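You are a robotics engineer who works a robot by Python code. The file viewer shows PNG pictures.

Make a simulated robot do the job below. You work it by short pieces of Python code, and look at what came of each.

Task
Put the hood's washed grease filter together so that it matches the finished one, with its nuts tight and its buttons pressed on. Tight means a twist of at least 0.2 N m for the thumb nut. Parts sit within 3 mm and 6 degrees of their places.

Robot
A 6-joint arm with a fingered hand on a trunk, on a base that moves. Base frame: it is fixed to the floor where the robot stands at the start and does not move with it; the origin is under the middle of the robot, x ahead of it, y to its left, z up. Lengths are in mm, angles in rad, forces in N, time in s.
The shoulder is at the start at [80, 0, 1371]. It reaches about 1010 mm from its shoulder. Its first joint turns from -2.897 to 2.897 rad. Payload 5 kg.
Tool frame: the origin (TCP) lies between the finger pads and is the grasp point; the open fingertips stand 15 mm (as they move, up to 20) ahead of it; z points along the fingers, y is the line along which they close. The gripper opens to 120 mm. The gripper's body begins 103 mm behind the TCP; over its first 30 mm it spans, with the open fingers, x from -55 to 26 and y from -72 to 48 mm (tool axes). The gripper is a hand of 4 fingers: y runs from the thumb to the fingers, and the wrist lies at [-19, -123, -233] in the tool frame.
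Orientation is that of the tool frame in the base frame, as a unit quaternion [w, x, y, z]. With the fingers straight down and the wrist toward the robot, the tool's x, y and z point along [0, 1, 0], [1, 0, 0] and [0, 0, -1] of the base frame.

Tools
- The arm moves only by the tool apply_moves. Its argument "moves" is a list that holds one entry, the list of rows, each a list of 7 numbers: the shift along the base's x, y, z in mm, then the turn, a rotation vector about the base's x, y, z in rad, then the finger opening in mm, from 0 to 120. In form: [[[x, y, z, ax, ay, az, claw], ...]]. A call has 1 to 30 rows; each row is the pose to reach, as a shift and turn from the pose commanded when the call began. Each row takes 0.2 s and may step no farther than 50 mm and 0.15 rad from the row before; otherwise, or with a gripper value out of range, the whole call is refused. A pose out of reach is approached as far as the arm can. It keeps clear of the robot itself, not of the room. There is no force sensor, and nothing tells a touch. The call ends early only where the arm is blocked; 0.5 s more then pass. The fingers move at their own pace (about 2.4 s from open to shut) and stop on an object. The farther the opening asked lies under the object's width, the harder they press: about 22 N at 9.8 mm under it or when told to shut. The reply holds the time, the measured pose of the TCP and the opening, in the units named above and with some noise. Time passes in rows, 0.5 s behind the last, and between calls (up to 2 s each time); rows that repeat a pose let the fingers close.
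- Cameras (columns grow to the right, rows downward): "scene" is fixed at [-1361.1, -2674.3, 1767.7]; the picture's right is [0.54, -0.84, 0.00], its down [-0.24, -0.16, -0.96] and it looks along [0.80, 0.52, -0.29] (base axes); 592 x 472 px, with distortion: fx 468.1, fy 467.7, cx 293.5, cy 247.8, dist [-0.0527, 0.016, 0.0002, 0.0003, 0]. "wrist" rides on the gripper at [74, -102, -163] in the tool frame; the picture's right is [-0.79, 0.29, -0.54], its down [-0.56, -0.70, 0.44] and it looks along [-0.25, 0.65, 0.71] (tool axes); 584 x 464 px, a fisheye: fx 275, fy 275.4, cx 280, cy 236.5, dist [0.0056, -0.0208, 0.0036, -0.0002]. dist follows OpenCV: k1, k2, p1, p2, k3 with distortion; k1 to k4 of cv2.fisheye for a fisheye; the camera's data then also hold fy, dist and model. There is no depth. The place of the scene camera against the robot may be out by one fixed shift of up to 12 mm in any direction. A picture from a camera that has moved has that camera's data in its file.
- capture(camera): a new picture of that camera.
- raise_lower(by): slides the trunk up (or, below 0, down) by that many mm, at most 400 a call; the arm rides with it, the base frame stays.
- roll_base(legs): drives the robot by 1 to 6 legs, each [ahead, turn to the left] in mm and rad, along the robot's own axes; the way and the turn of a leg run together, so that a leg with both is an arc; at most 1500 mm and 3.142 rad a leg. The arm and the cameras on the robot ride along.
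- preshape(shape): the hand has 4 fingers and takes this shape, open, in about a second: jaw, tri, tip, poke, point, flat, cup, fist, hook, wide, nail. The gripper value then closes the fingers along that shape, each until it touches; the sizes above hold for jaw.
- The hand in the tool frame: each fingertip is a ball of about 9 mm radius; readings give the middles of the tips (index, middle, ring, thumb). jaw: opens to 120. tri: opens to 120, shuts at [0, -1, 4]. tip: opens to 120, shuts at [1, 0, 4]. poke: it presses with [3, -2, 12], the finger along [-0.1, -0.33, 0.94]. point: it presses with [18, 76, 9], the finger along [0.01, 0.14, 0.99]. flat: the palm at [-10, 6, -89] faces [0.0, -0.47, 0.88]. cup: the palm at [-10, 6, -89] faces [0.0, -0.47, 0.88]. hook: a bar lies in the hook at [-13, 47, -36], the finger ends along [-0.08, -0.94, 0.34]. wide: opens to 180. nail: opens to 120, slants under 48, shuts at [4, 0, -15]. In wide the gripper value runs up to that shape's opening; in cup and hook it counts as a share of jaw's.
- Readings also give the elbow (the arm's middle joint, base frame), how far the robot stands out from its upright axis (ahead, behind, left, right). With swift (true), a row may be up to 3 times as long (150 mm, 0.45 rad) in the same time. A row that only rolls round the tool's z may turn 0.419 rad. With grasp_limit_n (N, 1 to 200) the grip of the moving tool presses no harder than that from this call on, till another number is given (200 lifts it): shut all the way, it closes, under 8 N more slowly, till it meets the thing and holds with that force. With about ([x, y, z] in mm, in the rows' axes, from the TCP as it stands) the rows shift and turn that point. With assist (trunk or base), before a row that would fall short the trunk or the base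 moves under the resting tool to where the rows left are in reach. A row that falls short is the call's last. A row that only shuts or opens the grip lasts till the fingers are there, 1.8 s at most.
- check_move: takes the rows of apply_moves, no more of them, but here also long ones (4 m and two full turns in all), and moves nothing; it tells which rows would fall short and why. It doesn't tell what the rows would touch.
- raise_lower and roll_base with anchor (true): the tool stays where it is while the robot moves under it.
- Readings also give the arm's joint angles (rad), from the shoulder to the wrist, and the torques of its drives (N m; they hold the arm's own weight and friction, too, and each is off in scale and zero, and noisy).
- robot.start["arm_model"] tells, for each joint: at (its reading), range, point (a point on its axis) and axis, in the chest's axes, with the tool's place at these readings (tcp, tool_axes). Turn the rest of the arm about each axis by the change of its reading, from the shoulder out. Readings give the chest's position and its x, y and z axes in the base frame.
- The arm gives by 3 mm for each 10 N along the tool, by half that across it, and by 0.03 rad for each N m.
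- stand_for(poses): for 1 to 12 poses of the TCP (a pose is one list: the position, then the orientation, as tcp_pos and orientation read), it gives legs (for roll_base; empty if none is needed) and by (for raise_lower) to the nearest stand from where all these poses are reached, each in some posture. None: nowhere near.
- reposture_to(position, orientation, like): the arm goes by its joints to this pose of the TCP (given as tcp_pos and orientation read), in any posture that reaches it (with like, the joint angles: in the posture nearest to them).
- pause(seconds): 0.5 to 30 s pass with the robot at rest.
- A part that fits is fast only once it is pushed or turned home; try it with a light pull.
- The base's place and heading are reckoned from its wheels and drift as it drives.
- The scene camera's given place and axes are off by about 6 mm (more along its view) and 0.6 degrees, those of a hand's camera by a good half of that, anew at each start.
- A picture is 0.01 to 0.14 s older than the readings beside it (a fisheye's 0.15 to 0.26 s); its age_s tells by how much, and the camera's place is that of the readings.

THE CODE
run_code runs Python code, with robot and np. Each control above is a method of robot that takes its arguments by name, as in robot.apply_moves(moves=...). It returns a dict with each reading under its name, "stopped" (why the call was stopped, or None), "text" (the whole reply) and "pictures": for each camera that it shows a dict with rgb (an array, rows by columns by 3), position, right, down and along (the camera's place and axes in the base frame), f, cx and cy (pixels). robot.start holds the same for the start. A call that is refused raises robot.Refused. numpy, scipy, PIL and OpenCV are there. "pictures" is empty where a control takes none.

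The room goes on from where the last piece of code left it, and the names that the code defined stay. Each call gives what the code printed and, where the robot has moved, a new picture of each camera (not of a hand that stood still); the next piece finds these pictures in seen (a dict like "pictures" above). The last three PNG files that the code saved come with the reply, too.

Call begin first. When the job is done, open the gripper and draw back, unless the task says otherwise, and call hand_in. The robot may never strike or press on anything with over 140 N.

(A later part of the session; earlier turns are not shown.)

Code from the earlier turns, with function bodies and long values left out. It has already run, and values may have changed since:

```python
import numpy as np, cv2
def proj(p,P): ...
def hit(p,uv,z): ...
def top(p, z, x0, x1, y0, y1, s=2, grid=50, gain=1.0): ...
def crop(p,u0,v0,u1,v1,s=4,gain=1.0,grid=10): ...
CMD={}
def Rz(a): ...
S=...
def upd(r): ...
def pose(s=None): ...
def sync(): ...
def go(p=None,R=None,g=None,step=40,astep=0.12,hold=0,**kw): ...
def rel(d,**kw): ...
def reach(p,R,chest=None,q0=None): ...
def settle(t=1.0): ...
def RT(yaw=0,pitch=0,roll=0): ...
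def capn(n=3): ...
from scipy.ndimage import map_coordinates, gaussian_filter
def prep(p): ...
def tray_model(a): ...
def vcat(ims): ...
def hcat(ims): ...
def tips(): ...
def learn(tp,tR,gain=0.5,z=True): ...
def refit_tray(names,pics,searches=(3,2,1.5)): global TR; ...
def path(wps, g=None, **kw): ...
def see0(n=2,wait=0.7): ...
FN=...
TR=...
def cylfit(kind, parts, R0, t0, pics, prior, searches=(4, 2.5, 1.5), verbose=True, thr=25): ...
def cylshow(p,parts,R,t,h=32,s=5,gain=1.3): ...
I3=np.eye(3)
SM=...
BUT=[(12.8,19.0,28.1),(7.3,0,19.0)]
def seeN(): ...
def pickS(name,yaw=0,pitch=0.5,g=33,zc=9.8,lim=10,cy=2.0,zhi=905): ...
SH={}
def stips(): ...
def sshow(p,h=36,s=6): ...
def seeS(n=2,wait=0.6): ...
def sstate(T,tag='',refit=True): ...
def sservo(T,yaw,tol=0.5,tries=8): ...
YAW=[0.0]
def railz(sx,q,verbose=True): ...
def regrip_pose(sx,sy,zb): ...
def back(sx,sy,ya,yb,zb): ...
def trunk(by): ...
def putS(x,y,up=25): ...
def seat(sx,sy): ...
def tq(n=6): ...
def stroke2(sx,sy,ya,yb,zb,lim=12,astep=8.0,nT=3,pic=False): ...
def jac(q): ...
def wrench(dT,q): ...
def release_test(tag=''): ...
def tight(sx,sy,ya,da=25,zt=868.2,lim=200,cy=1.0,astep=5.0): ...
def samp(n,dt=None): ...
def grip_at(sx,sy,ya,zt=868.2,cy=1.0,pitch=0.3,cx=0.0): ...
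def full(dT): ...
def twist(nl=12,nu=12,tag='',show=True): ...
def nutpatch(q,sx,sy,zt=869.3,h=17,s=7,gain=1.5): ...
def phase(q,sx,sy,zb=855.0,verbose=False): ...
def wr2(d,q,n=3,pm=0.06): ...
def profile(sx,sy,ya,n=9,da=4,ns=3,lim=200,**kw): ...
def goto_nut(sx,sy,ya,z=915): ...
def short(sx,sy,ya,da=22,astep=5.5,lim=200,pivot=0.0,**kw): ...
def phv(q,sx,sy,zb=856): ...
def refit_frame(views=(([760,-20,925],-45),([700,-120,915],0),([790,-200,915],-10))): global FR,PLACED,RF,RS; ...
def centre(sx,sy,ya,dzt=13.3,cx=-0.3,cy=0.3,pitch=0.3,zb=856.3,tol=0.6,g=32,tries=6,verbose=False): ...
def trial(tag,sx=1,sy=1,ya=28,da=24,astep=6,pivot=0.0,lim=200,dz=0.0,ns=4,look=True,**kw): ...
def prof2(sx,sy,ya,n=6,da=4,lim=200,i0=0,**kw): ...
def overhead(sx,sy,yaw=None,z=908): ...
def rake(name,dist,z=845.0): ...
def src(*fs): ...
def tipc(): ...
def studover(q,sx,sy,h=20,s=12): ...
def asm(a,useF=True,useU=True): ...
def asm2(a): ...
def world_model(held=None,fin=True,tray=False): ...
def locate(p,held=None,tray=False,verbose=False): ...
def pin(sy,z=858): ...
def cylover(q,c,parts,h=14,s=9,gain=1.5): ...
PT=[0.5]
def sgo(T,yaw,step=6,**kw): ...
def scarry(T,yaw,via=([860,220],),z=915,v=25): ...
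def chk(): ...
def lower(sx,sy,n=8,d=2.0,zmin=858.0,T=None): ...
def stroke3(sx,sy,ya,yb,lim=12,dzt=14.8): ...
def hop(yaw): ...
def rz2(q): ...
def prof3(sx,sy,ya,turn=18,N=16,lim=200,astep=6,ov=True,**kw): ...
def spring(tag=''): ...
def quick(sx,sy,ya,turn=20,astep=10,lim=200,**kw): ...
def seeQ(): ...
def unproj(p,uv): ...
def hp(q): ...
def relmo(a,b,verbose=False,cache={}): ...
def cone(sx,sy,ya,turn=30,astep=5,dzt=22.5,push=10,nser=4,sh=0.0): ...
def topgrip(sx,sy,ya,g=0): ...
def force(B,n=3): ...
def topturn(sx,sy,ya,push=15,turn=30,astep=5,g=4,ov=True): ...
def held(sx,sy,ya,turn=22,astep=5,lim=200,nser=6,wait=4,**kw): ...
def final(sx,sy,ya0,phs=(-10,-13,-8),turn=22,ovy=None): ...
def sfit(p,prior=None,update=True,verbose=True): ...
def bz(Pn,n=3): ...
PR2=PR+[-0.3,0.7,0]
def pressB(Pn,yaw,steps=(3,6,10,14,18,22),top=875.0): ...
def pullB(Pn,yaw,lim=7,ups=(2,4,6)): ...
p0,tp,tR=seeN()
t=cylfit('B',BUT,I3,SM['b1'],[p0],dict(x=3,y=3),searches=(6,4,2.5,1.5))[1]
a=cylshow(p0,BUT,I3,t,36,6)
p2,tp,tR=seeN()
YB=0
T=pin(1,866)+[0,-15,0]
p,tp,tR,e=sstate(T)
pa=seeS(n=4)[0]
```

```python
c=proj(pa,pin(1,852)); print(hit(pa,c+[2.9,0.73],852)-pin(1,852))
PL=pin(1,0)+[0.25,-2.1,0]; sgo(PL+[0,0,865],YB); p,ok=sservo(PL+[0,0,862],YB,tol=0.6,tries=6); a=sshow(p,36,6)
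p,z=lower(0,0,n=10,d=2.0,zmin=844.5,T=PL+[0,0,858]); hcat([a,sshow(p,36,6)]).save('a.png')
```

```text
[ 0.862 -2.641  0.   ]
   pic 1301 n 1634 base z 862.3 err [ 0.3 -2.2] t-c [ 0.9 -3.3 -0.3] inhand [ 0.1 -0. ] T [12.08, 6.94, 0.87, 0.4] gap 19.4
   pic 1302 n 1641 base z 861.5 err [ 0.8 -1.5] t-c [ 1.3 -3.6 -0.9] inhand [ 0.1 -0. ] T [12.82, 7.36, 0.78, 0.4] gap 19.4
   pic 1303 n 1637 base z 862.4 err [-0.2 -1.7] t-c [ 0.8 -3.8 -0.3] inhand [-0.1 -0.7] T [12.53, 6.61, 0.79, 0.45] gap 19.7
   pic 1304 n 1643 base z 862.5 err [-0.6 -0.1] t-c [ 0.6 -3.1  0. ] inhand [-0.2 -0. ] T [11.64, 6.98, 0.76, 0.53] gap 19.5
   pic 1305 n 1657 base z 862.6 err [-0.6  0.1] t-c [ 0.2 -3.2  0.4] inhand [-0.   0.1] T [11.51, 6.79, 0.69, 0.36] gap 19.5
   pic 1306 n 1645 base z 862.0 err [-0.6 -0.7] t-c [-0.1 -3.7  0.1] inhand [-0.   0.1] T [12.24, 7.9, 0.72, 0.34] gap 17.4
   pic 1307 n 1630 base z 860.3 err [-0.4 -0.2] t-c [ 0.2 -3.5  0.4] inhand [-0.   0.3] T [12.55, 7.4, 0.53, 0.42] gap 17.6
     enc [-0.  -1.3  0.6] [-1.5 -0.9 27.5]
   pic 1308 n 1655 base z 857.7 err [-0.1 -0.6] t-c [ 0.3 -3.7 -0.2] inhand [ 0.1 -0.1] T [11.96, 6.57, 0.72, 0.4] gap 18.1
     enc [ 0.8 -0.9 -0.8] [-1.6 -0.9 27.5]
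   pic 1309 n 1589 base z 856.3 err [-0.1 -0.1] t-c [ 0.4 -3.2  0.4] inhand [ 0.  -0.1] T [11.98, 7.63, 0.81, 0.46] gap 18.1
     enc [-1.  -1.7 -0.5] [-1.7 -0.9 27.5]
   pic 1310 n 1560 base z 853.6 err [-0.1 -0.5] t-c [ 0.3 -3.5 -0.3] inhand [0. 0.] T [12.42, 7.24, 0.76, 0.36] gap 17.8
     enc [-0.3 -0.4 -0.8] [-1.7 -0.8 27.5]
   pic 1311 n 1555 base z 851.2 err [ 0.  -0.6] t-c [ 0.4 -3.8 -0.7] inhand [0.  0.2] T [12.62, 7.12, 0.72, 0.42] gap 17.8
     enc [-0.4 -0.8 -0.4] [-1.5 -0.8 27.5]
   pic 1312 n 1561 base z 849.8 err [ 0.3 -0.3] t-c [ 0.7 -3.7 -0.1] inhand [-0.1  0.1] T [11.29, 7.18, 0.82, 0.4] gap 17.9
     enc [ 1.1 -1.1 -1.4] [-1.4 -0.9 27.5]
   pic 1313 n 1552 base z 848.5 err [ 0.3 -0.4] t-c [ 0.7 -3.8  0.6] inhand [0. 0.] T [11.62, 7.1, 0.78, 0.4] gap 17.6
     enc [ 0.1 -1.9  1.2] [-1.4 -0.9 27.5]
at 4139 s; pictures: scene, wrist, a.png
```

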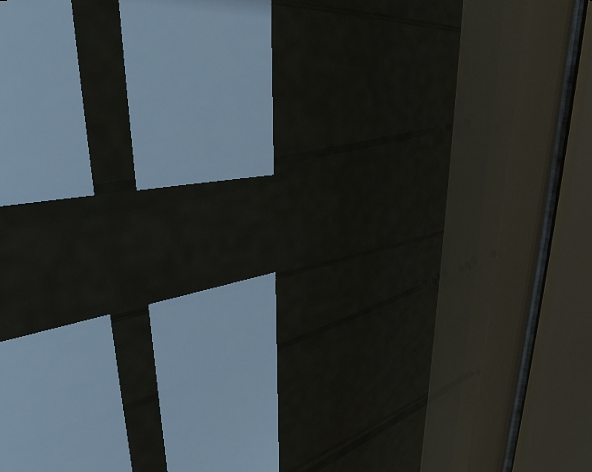

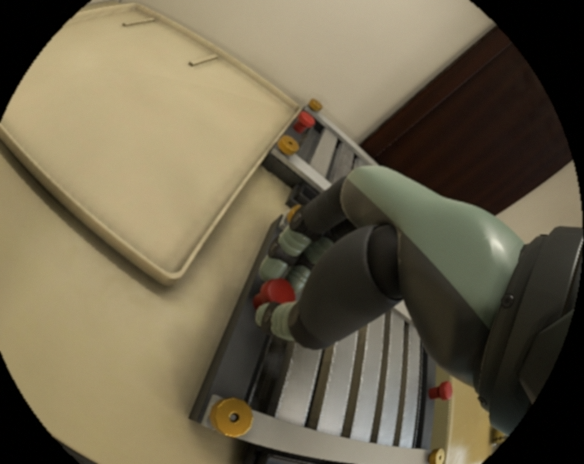

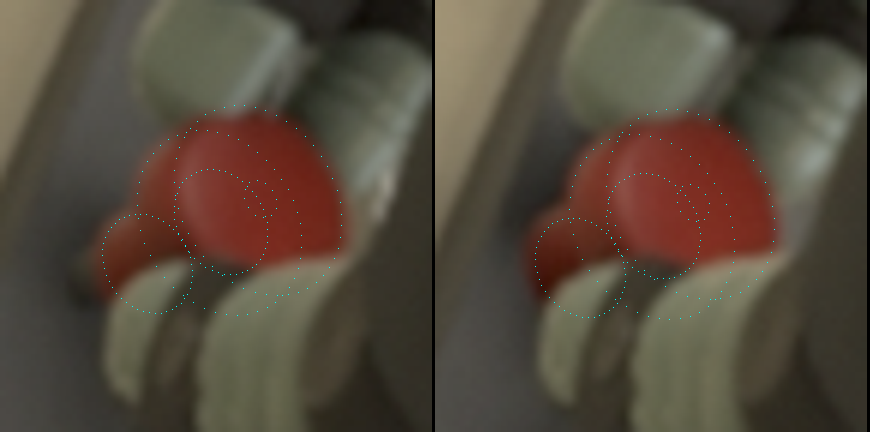

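```python
p,z=lower(0,0,n=2,d=1.5,zmin=844.5,T=PL+[0,0,858])
go(g=33,hold=2); SH.clear(); rel([0,0,20],step=5); CP=CMD['p'].copy(); PL2=PL+[0.3,-0.2,0]
VR=CP+[12,-22,-8]; go(VR,step=10); zb0,qb0=bz(PL2); print('base z before',zb0,cylfit.n)
assert zb0<851
pressB(PL2,YB)
go(CP+[0,0,3],RT(YB,-2),step=8); go(VR,step=10); zb1,qb1=bz(PL2); print('base z after',zb1,cylfit.n)
hcat([cylshow(q,BUT,I3,PL2+[0,0,846],30,8) for q in (qb0,qb1)]).save('a.png')
out,c0=pullB(PL2,YB); go(g=33,hold=2); rel([0,0,20],step=5)
```

```text
pic 1314 n 1541 base z 846.7 err [ 0.5 -0.4] t-c [ 0.8 -4.1  0.2] inhand [0.1 0.3] T [11.04, 6.7, 0.64, 0.41] gap 17.7
     enc [ 1.  -1.6  1.7] [-1.1 -0.8 27.5]
base z before 847.71 45
  at [ 0.2 -0.3  0.4] [[11.9, 5.5, 4.2], [-10.9, 4.7, 3.8], [0.5, -2.9, 1.8]]
  push 3 tcp z 889.52 tip z 3.3 [0.3 0.6] F [-1. -1.  7.] [[11.9, 5.5], [-10.9, 4.7], [0.5, -2.9]]
  push 6 tcp z 889.58 tip z 3.5 [0.5 0.8] F [ 0.  1. 15.] [[10.4, 4.4], [-10.9, 4.7], [0.8, -3.1]]
  push 10 tcp z 889.57 tip z 3.1 [0.6 0.9] F [-1.  0. 19.] [[10.4, 4.4], [-10.9, 4.7], [1.1, -4.1]]
  push 14 tcp z 889.54 tip z 3.4 [0.6 0.9] F [-0.  1. 25.] [[10.4, 4.4], [-10.9, 4.7], [1.5, -2.8]]
  push 18 tcp z 889.12 tip z 3.4 [0.5 0.6] F [-2.  1. 33.] [[10.4, 4.4], [-10.9, 4.7], [1.5, -2.8]]
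  push 22 tcp z 889.10 tip z 3.4 [0.6 0.5] F [-4.  3. 39.] [[10.4, 4.4], [-10.9, 4.7], [1.5, -2.8]]
base z after 847.62 42
  up 0 tcp z 872.26 button base 847.22 F [ 0.  -0.2  0.5] [[11.3, 19.3, 5.4], [-11.1, 18.2, 5.9], [0.1, -20.1, 2.9]]
  up 2 tcp z 873.94 button base 847.35 F [ 1.8  0.8 -4.3] [[10.7, 17.4, 5.4], [-11.1, 18.2, 5.9], [1.0, -19.9, 3.7]]
  up 4 tcp z 876.14 button base 846.97 F [ 0.4  0.8 -1.2] [[11.7, 17.7, 5.1], [-12.4, 17.1, 5.3], [0.3, -20.0, 3.8]]
  up 6 tcp z 877.44 button base 844.76 F [ 0.1  2.6 -2.6] [[11.5, 18.6, 4.6], [-10.8, 16.9, 4.3], [0.3, -20.0, 3.8]]
at 4192 s; pictures: scene, wrist, a.png
```

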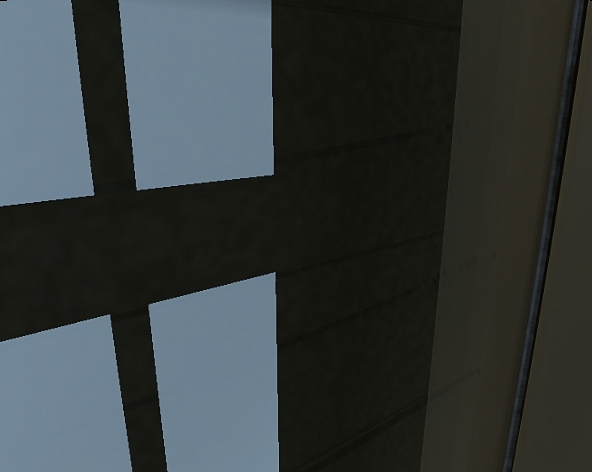

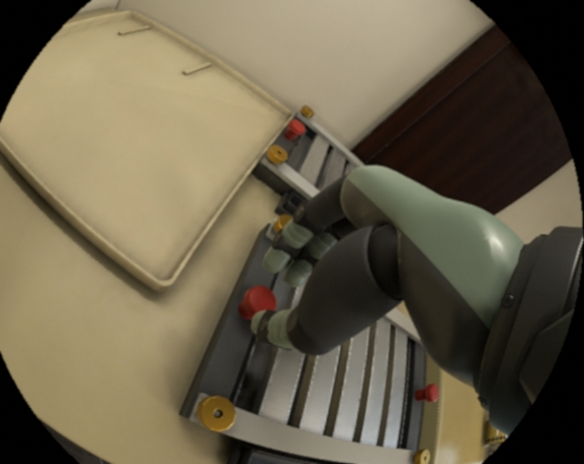

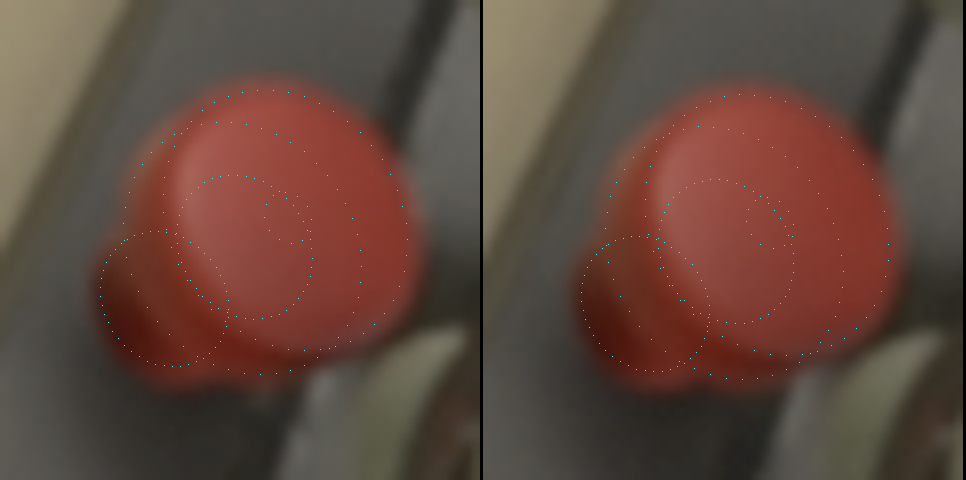

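```python
go(CMD['p']*[1,1,0]+[0,0,915],step=12); FB=np.array([FN['x'],FN['y'],0])+Rz(FN['yaw'])@[0,146,0]; res={}
for nm,C in (('left',PL2),('fin',FB),('right',PR2)):
    qs=[]
    for d,yaw in (([15,-35,905],15),([-60,-10,905],0),([10,-50,905],-35),([-50,40,905],-50)):
        P=C+d; r=reach(P,RT(yaw,0))
        if r['err']>0.5 or r['margin']<0.08 or r['q'][1]<-0.22: print('skip',nm,d); continue
        go(P,RT(yaw,0),step=30); YAW[0]=yaw; qs.append(see0())
    R,t=cylfit('B',BUT,I3,C+[0,0,846],qs,dict(x=3,y=3,z=3),searches=(6,4,2.5,1.5)); res[nm]=(t,qs); print(nm,t.round(1))
    go(CMD['p']*[1,1,0]+[0,0,915],step=12)
vcat([hcat([cylshow(q,BUT,I3,t,28,5) for q in qs]) for t,qs in res.values()]).save('a.png')
```

```text
cylfit n 175 mad 0.60 x=0.7(0.2) y=2.9(0.2) z=-0.1(0.4)
left [715.5  76.2 845.9]
  cylfit n 168 mad 0.71 x=-0.5(0.2) y=1.6(0.2) z=0.3(0.4)
fin [1014.2  124.1  846.3]
  cylfit n 169 mad 0.63 x=0.3(0.2) y=-0.9(0.2) z=-0.5(0.5)
right [ 716.5 -215.4  845.5]
at 4224 s; pictures: scene, wrist, a.png
```

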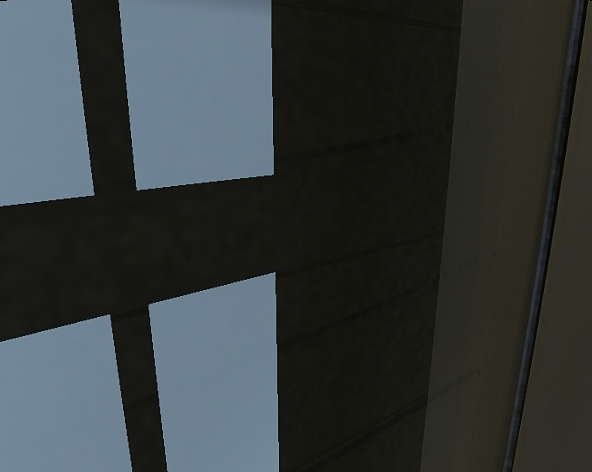

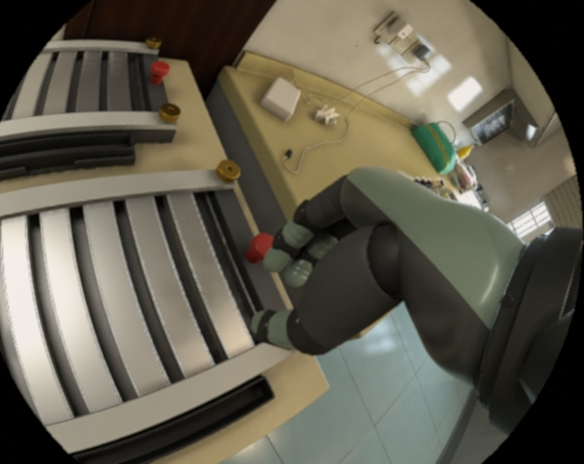

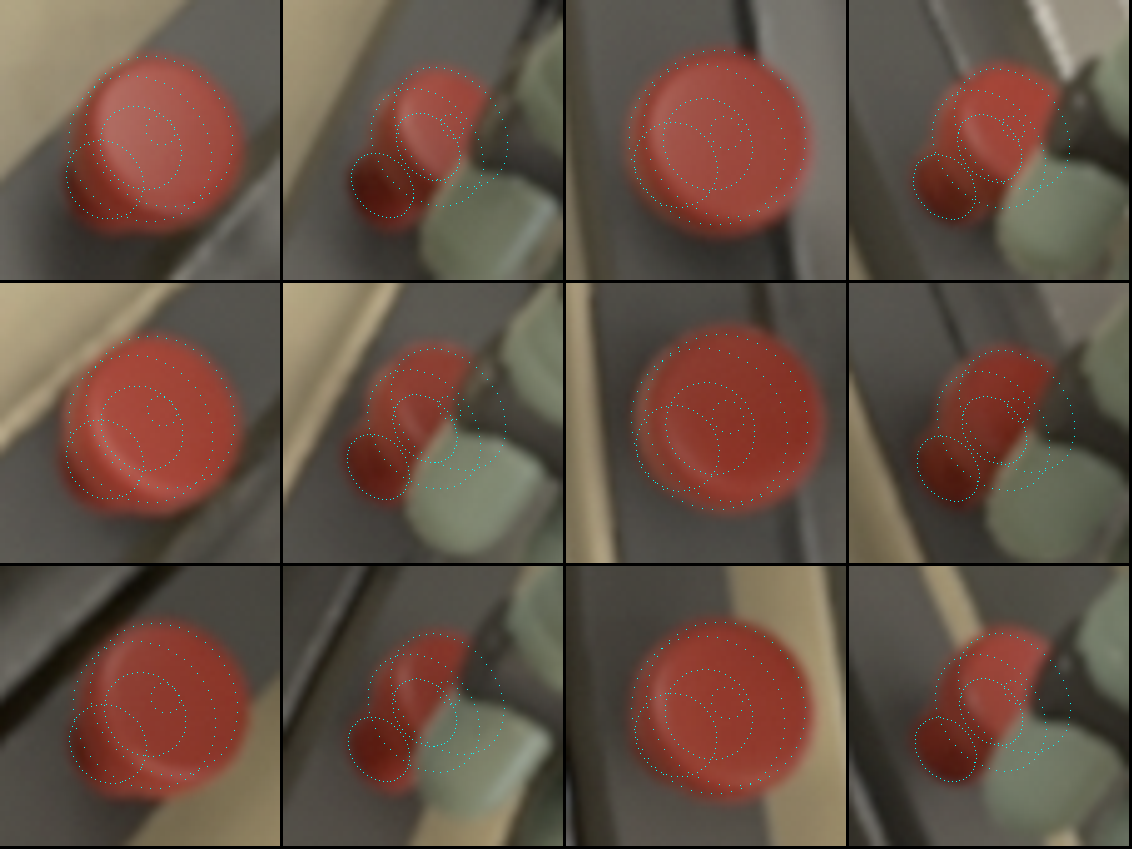

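```python
print({k:round(float(v),1) for k,v in TR.items()}); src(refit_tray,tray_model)
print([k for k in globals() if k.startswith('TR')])
R=RT(28,0)
for P in ([925,540,900],[925,565,843],[925,605,843],[925,590,900]):
    r=reach(np.array(P,float),R); print(P,r['margin'],r['err'],r['q'],r['elbow'],r['wrist'])
print('camera',(R@[74,-102,-163]).round(0))
path([([760,0,925],RT(0,0),35,0.12),([850,300,930],RT(10,0),35,0.12)]); YAW[0]=10; qa=see0(); go([900,480,910],R,step=30); YAW[0]=28; qb=see0()
hcat([top(q,842,660,1160,100,700,1,50,1.3) for q in (qa,qb)]).save('a.png')
```

```text
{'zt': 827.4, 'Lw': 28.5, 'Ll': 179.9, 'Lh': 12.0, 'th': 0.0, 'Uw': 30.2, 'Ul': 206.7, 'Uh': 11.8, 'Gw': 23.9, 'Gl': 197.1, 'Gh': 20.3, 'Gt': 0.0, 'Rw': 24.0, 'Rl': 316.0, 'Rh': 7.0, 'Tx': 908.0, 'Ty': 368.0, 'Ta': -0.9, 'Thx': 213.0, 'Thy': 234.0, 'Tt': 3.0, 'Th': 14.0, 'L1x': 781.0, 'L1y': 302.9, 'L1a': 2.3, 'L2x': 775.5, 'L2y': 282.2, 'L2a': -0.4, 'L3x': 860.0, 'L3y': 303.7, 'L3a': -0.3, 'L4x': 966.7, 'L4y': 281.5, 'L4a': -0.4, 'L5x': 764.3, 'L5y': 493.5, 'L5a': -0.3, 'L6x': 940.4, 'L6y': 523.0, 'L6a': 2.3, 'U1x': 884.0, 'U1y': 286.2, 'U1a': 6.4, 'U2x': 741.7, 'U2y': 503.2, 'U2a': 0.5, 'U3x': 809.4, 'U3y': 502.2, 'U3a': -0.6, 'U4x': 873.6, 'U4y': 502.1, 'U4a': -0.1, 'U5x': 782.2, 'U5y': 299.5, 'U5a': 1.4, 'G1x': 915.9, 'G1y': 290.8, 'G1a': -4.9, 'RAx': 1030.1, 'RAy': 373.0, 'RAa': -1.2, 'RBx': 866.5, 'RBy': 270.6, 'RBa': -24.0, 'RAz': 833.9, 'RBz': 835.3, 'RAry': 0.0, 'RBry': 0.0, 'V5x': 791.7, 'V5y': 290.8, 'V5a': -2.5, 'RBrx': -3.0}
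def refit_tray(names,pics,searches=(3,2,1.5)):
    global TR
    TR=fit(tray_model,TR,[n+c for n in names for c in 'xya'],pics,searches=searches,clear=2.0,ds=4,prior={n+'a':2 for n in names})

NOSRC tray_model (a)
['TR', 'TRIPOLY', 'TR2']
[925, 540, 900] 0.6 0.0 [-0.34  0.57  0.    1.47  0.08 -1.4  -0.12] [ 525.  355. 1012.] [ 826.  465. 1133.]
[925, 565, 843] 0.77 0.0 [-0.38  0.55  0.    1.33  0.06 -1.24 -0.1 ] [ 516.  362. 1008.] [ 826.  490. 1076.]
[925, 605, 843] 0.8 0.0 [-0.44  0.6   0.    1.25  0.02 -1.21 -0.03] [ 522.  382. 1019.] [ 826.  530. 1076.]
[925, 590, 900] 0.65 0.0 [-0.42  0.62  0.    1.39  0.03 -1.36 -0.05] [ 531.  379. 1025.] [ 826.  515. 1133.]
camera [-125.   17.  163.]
at 4231 s; pictures: scene, wrist, a.png
```

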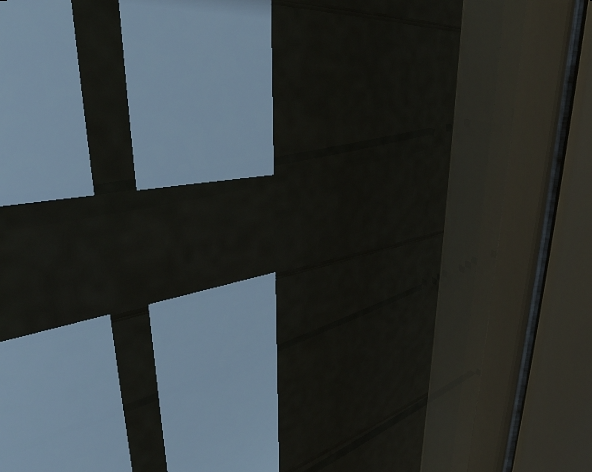

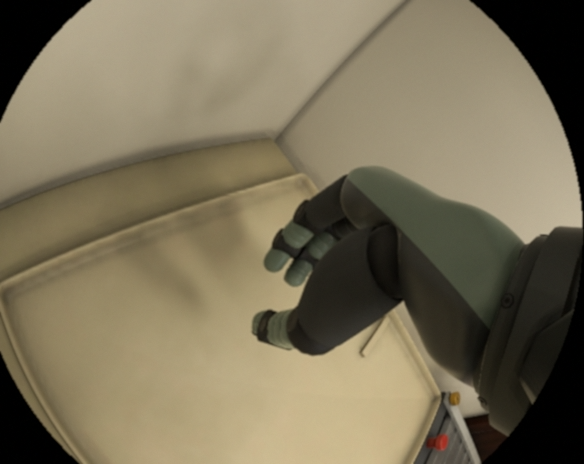

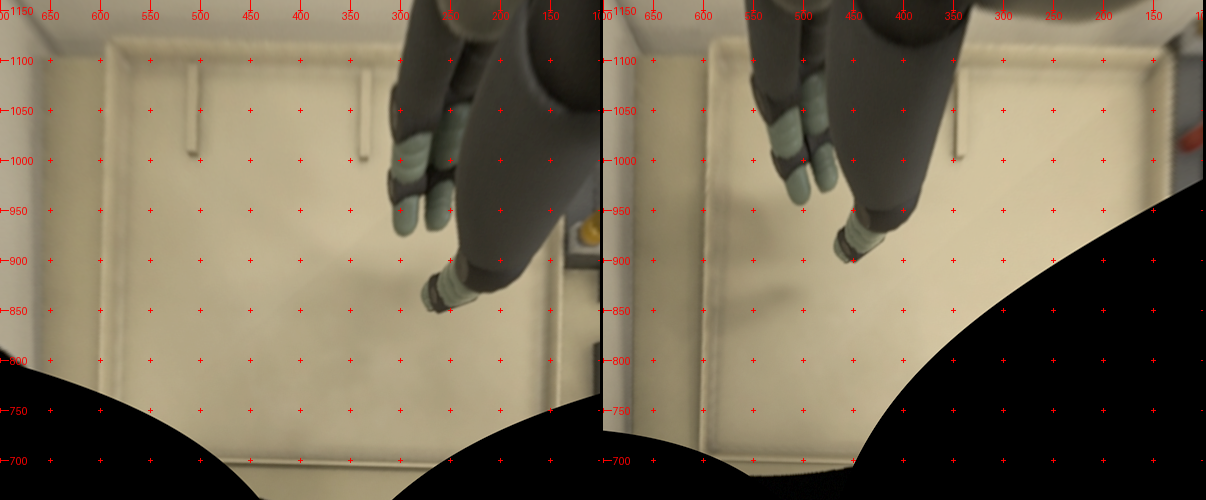

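```python
def rimy(q,xs=(760,860,1000,1060)):
    g=q['rgb'].astype(float).mean(2); out=[]
    for x in xs:
        ys=np.arange(585,660,0.5); P=np.stack(np.broadcast_arrays(x+np.arange(-10,11,2.)[:,None],ys[None],842.),-1); uv=proj(q,P)
        if uv[...,0].min()<3 or np.hypot(uv[...,0]-280,uv[...,1]-236).max()>295 or uv[...,1].max()>460: out.append(None); continue
        pr=gaussian_filter(map_coordinates(g,[uv[...,1],uv[...,0]],order=1).mean(0),2); out.append(float(ys[np.gradient(pr).argmin()]))
    return out
R=RT(28,0); go(g=4,hold=2); go([920,552,880],R,step=20); go([920,552,852],step=8); p,tp,tR=seeN(); print(tp.round(1),rimy(p)); go(CMD['p']+[0,0,844.5-tp[2]],step=3); B0=samp(2,0.5)[0].mean(0)
for y in (565,575,585,595):
    go([CMD['p'][0],y,CMD['p'][2]],step=3); w=force(B0,1); p,tp,tR=seeN(); print(y,(tp-CMD['p']).round(1),w[:3].round(0),rimy(p))
    if np.linalg.norm(w[:3])>20 or (tp-CMD['p'])[2]>5: break
```

```text
[919.9 550.7 851.9] [None, 599.5, 651.5, 652.5]
565 [-0.8 -1.6 -1.5] [-1. -1. -1.] [None, 599.5, 657.0, 654.5]
575 [-0.4 -1.2  0.2] [2. 1. 0.] [606.5, 604.0, 657.5, 656.5]
585 [ 0.1 -0.1 -0.2] [ 1.  0. -1.] [618.0, 615.5, 593.5, 589.0]
595 [-0.4 -1.5 -0.1] [ 2.  1. -0.] [625.5, 623.5, 602.0, 597.5]
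at 4248 s; pictures: scene, wrist
```

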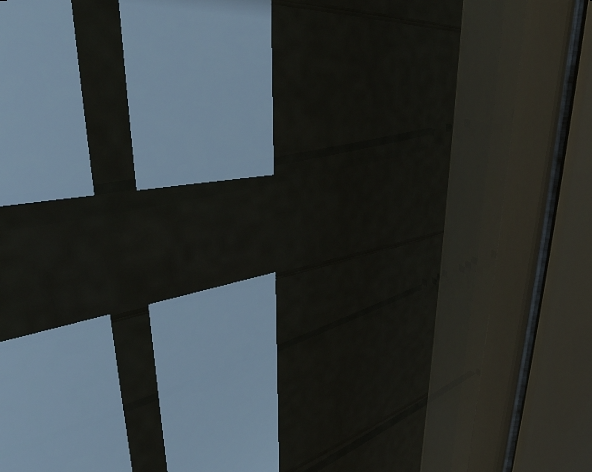

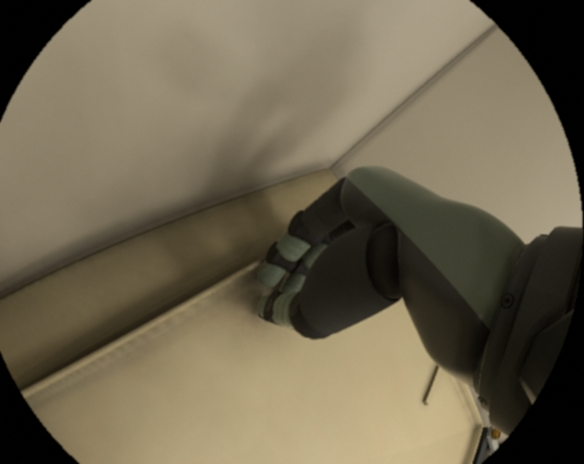

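```python
go([CMD['p'][0],605.5,CMD['p'][2]],step=3); p,tp,tR=seeN(); print(rimy(p,(760,860)))
path([(CMD['p']+[0,-15,3],None,5,0.1),(CMD['p']+[0,-50,60],None,15,0.1)]); go(g=32,hold=1)
go([850,300,930],RT(10,0),step=35); YAW[0]=10; qa=see0()
QV=[]
for P,yaw in (([790,-190,1010],-10),([760,-20,1000],-45),([1050,-130,1000],-10),([1000,30,1000],-30)):
    r=reach(np.array(P,float),RT(yaw,0)); print(P,r['margin'],r['err'])
    if r['err']>0.5: continue
    go(CMD['p']*[1,1,0]+[0,0,1000],step=30); go(P,RT(yaw,0),step=35); YAW[0]=yaw; QV.append(see0())
top(qa,842,660,1160,100,700,1,50,1.3).save('a.png')
hcat([crop(q,0,0,584,464,1,1.2,0) for q in QV[:2]]).save('b.png'); hcat([crop(q,0,0,584,464,1,1.2,0) for q in QV[2:]]).save('c.png')
```

```text
[638.0, 636.0]
[790, -190, 1010] 0.29 0.0
[760, -20, 1000] 0.11 0.0
[1050, -130, 1000] 0.17 3.9
[1000, 30, 1000] 0.49 0.0
at 4267 s; pictures: scene, wrist, a.png, b.png, c.png
```

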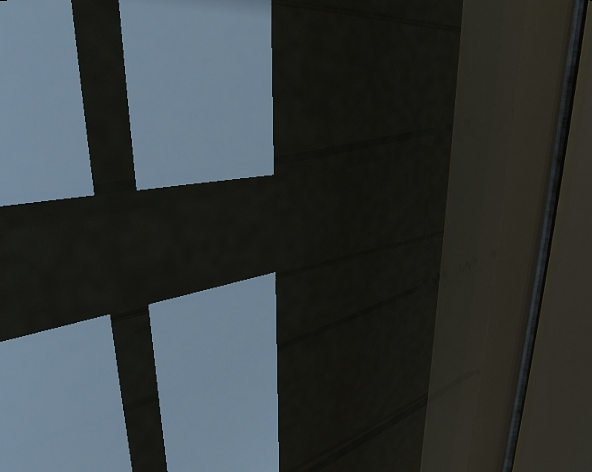

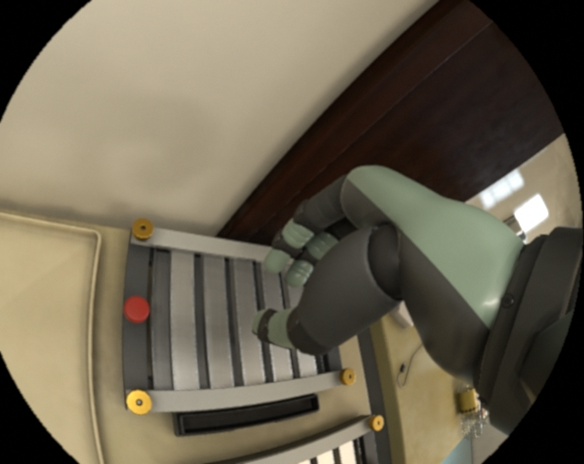

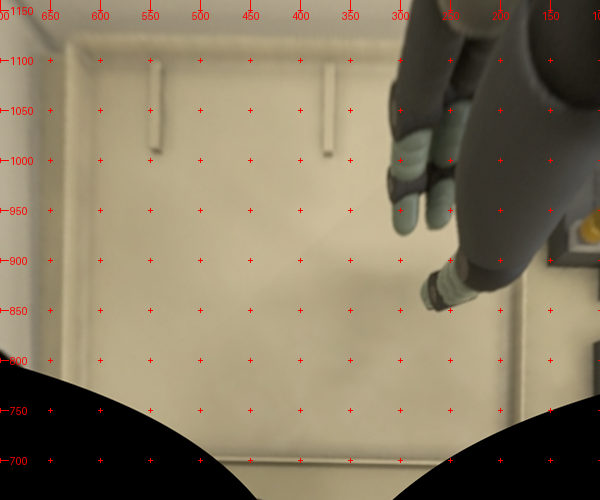

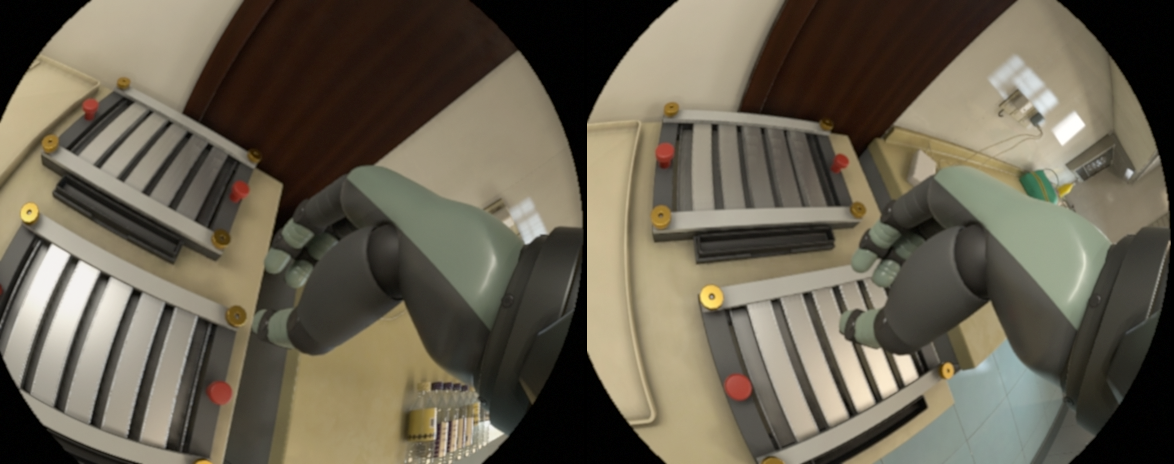

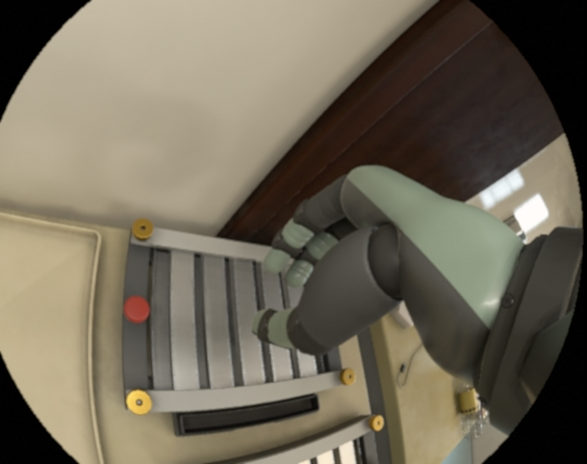

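```python
CM=np.array([715.9,-69.7,0]); CF=np.array([FN['x'],FN['y'],0]); VV={}
for nm,C in (('fin',CF),('mine',CM)):
    VV[nm]=[]
    for d,yaw in (([-50,-150,925],5),([20,-160,960],-10),([-75,-70,910],0)):
        P=C+d; r=reach(P,RT(yaw,0)); print(nm,d,r['margin'],r['err'],r['q'][1])
        assert r['err']<0.5 and r['q'][1]>-0.22
        go(CMD['p']*[1,1,0]+[0,0,max(CMD['p'][2],925)],step=25); go(P*[1,1,0]+[0,0,max(P[2],925)],RT(yaw,0),step=35); go(P); YAW[0]=yaw; settle(0.6); q=capn(4); prep(q); VV[nm].append(q)
go(CMD['p']*[1,1,0]+[0,0,940],step=25)
hcat([top(VV[nm][1],848,C[0]-160,C[0]+125,C[1]-175,C[1]+175,2,0,1.3) for nm,C in (('fin',CF),('mine',CM))]).save('a.png')
vcat([top(VV[nm][k],843,C[0]-160,C[0]-75,C[1]-170,C[1]+170,4,0,1.8) for k in (0,2) for nm,C in (('fin',CF),('mine',CM))]).save('b.png')
```

```text
fin [-50, -150, 925] 0.41 0.0 1.13
fin [20, -160, 960] 0.17 21.2 1.29
Traceback (most recent call last):
  File "code276", line 6, in <module>
    assert r['err']<0.5 and r['q'][1]>-0.22
           ^^^^^^^^^^^^^^^^^^^^^^^^^^^^^^^^
AssertionError
at 4270 s; pictures: scene, wrist
```

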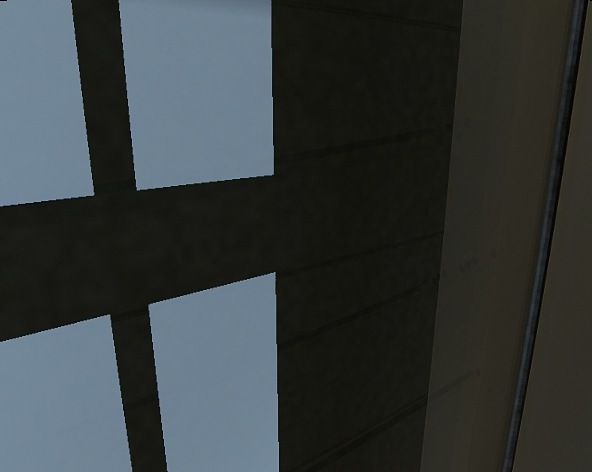

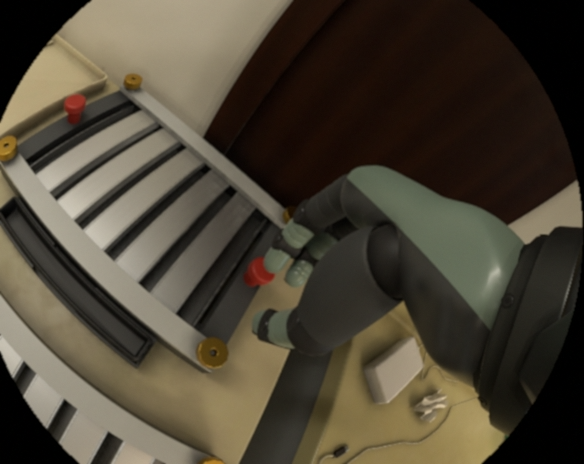

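```python
for nm,C in (('fin',CF),('mine',CM)):
    VV[nm]=[]
    for d,yaw in (([-50,-150,925],5),([-10,-130,965],5),([-85,-70,910],-5)):
        P=C+d; r=reach(P,RT(yaw,0)); print(nm,d,r['margin'],r['err'],r['q'][1])
        assert r['err']<0.5 and r['q'][1]>-0.22
        go(CMD['p']*[1,1,0]+[0,0,max(CMD['p'][2],925)],step=25); go(P*[1,1,0]+[0,0,max(P[2],925)],RT(yaw,0),step=35); go(P); YAW[0]=yaw; settle(0.6); q=capn(4); prep(q); VV[nm].append(q)
go(CMD['p']*[1,1,0]+[0,0,940],step=25)
hcat([top(VV[nm][1],848,C[0]-160,C[0]+125,C[1]-175,C[1]+175,2,0,1.3) for nm,C in (('fin',CF),('mine',CM))]).save('a.png')
vcat([top(VV[nm][k],843,C[0]-160,C[0]-85,C[1]-170,C[1]+170,4,0,1.8) for k in (0,2) for nm,C in (('fin',CF),('mine',CM))]).save('b.png')
```

```text
fin [-50, -150, 925] 0.38 0.0 1.14
fin [-10, -130, 965] 0.17 4.6 1.29
Traceback (most recent call last):
  File "code277", line 5, in <module>
    assert r['err']<0.5 and r['q'][1]>-0.22
           ^^^^^^^^^^^^^^^^^^^^^^^^^^^^^^^^
AssertionError
at 4272 s; pictures: scene, wrist
```

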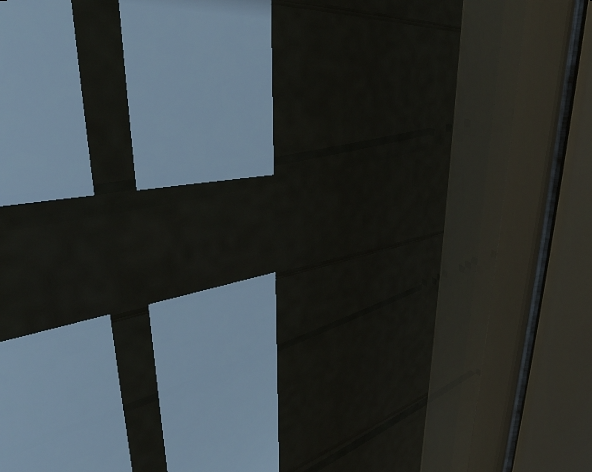

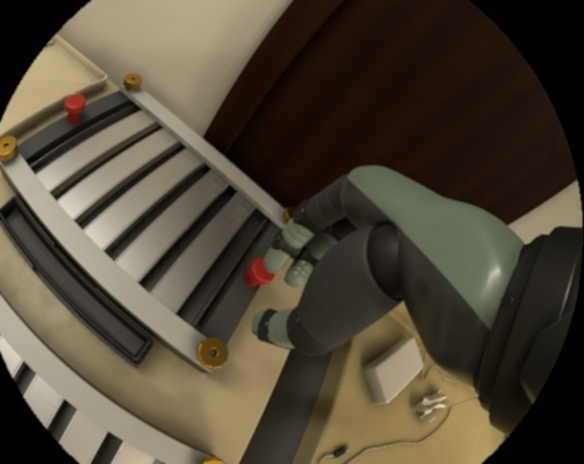

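```python
for nm,C in (('fin',CF),('mine',CM)):
    VV[nm]=[]
    for d,yaw in (([-50,-150,925],5),([-85,-70,910],-5)):
        P=C+d; r=reach(P,RT(yaw,0)); print(nm,d,r['margin'],r['err'],r['q'][1])
        assert r['err']<0.5 and r['q'][1]>-0.22
        go(CMD['p']*[1,1,0]+[0,0,max(CMD['p'][2],925)],step=25); go(P*[1,1,0]+[0,0,max(P[2],925)],RT(yaw,0),step=35); go(P); YAW[0]=yaw; settle(0.6); q=capn(4); prep(q); VV[nm].append(q)
go(CMD['p']*[1,1,0]+[0,0,940],step=25)
hcat([top(VV[nm][0],848,C[0]-160,C[0]+125,C[1]-175,C[1]+175,2,0,1.3) for nm,C in (('fin',CF),('mine',CM))]).save('a.png')
vcat([top(VV[nm][k],843,C[0]-160,C[0]-85,C[1]-170,C[1]+170,4,0,1.8) for k in (0,1) for nm,C in (('fin',CF),('mine',CM))]).save('b.png')
```

```text
fin [-50, -150, 925] 0.38 0.0 1.14
fin [-85, -70, 910] 0.64 0.0 0.73
mine [-50, -150, 925] 0.23 0.0 0.61
mine [-85, -70, 910] 0.2 0.0 0.35
at 4284 s; pictures: scene, wrist, a.png, b.png
```

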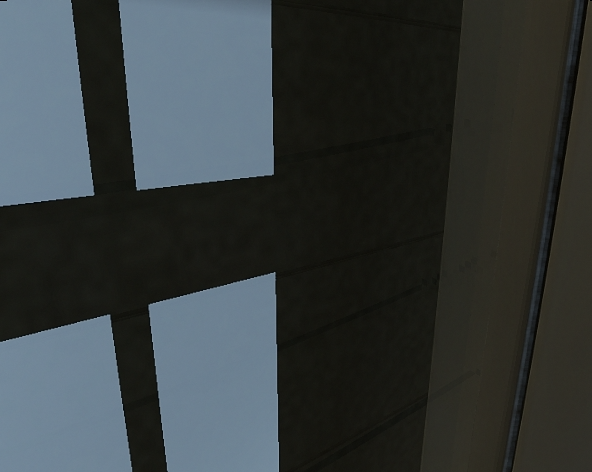

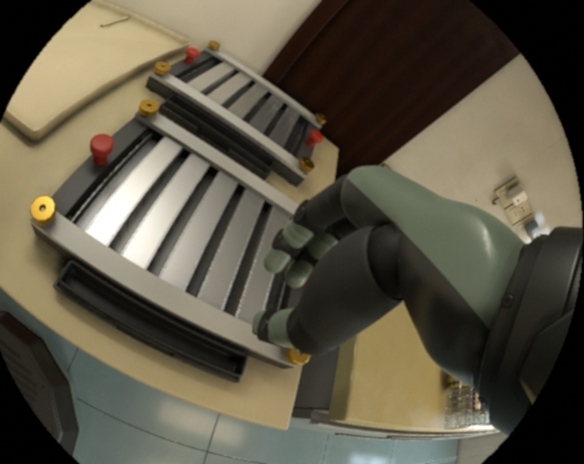

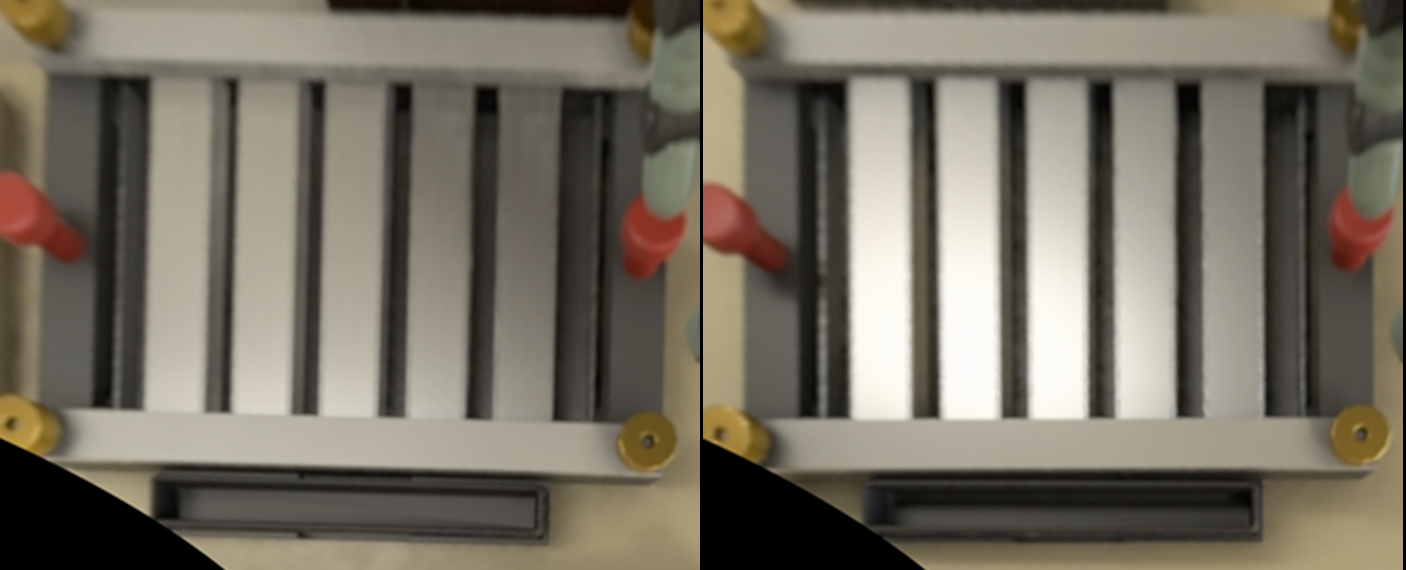

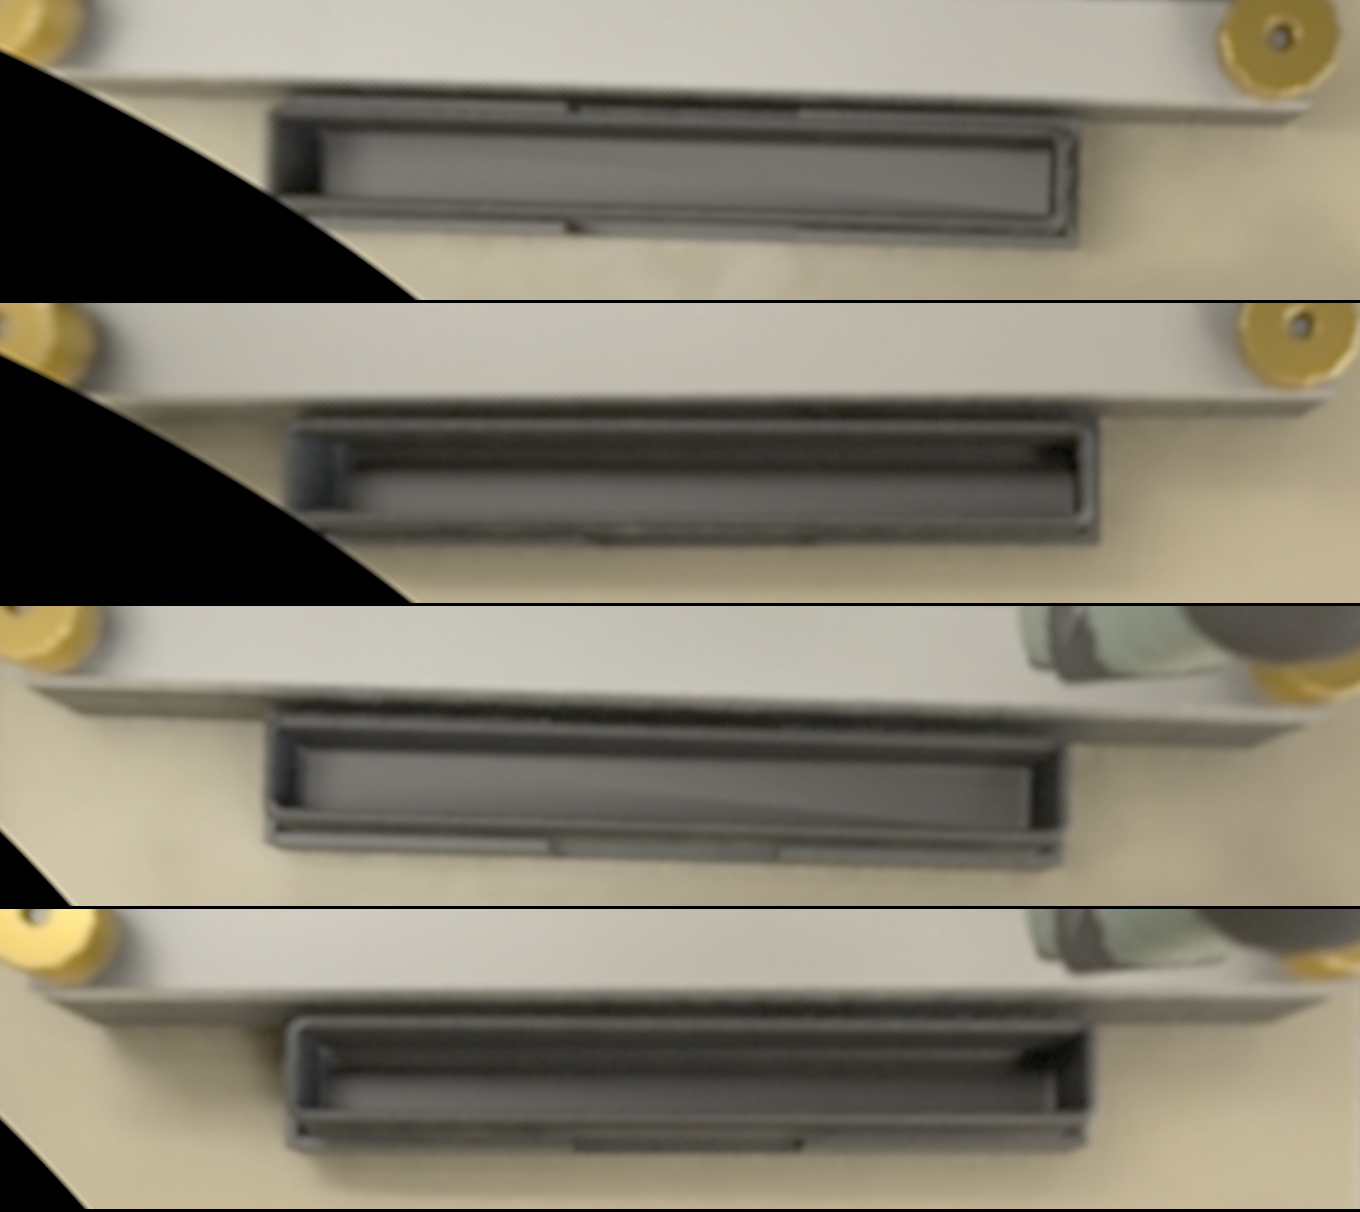

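```python
R=RT(-20,0)
for P in ([700,-60,1000],[720,150,1020]): r=reach(np.array(P,float),R); print(r['margin'],r['err'],r['q'])
go([700,-60,990],R,step=25); go(g=120,hold=3,grasp_limit_n=200); go([720,150,1000],R,step=25); settle(2); print(S['finger_gap'],pose()[0].round(0),S['stopped'])
```

```text
0.07 0.0 [ 0.83  0.4   0.    2.14  0.29 -1.93 -0.27]
0.0 16.3 [ 0.31  0.24  0.    2.45 -0.03 -2.01  0.03]
!!! time: 4289.7
tcp_pos: [724.7, -121.8, 997.2]
orientation: [0.005, 0.908, 0.42, 0.0]
finger_gap: 113.5
shape: tri
fingertips: [[12.8, 69.3, 3.6], [-11.6, 69.1, 5.6], [-33.1, -8.2, -64.4], [0.4, -70.4, 1.9]]
joint angles: [0.34, 0.234, 0.0, 2.417, -0.021, -1.998, 0.009]
joint torques: [1.68, 13.64, 0.61, 5.95, 0.11, 0.71, 0.44]
elbow: [464.0, 65.8, 948.5]
out of reach, approached as far as the arm can: row 9 (row 9: joint 5 at its end (1 is at the shoulder); short by 13.0 mm and 0.0 rad)
joints allow a turn about the tool's z of: [0.175, -0.175]
trunk travel left (down, up): [-610.0, 230.0]
robot x, y, heading: [290.4, 176.0, -0.339]
stands out: [596.0, 296.0, 338.0, 338.0]
chest position: [288.3, 176.9, 1334.1]
chest axes: [[0.9432, -0.3322, -0.0001], [0.3322, 0.9432, 0.0004], [0.0, -0.0004, 1.0]]
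Traceback (most recent call last):
  File "code279", line 3, in <module>
    go([700,-60,990],R,step=25); go(g=120,hold=3,grasp_limit_n=200); go([720,150,1000],R,step=25); settle(2); print(S['finger_gap'],pose()[0].round(0),S['stopped'])
                                                                     ~~^^^^^^^^^^^^^^^^^^^^^^^^^^
Fail
at 4290 s; pictures: scene, wrist
```

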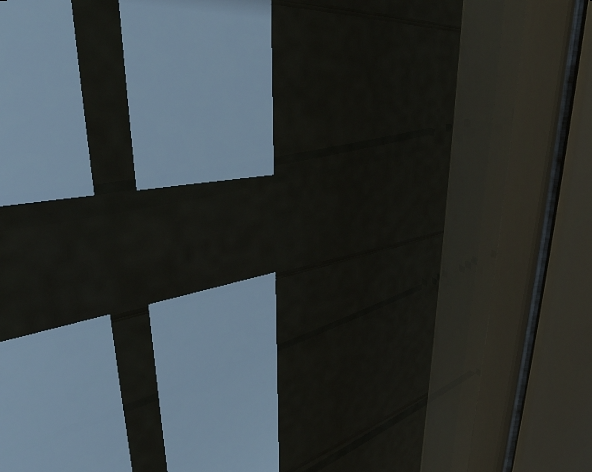

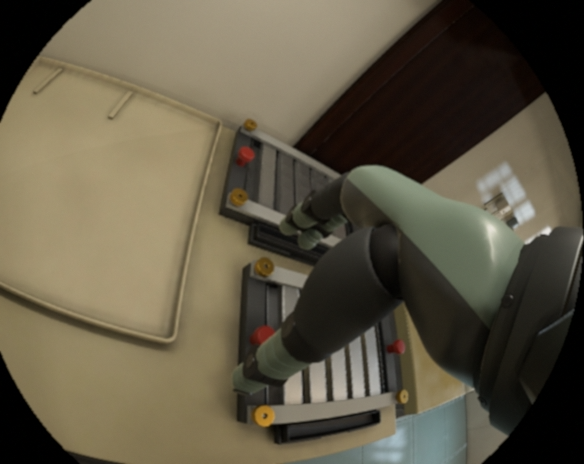

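```python
r=robot.raise_lower(by=100); upd(r); sync(); settle(2); print(S['stopped'],S['finger_gap'],pose()[0].round(0)); q=capn(3); crop(q,0,0,584,464,2,1.2,0).save('a.png')
```

```text
None 113.5 [ 721.  137. 1097.]
at 4296 s; pictures: scene, wrist, a.png
```

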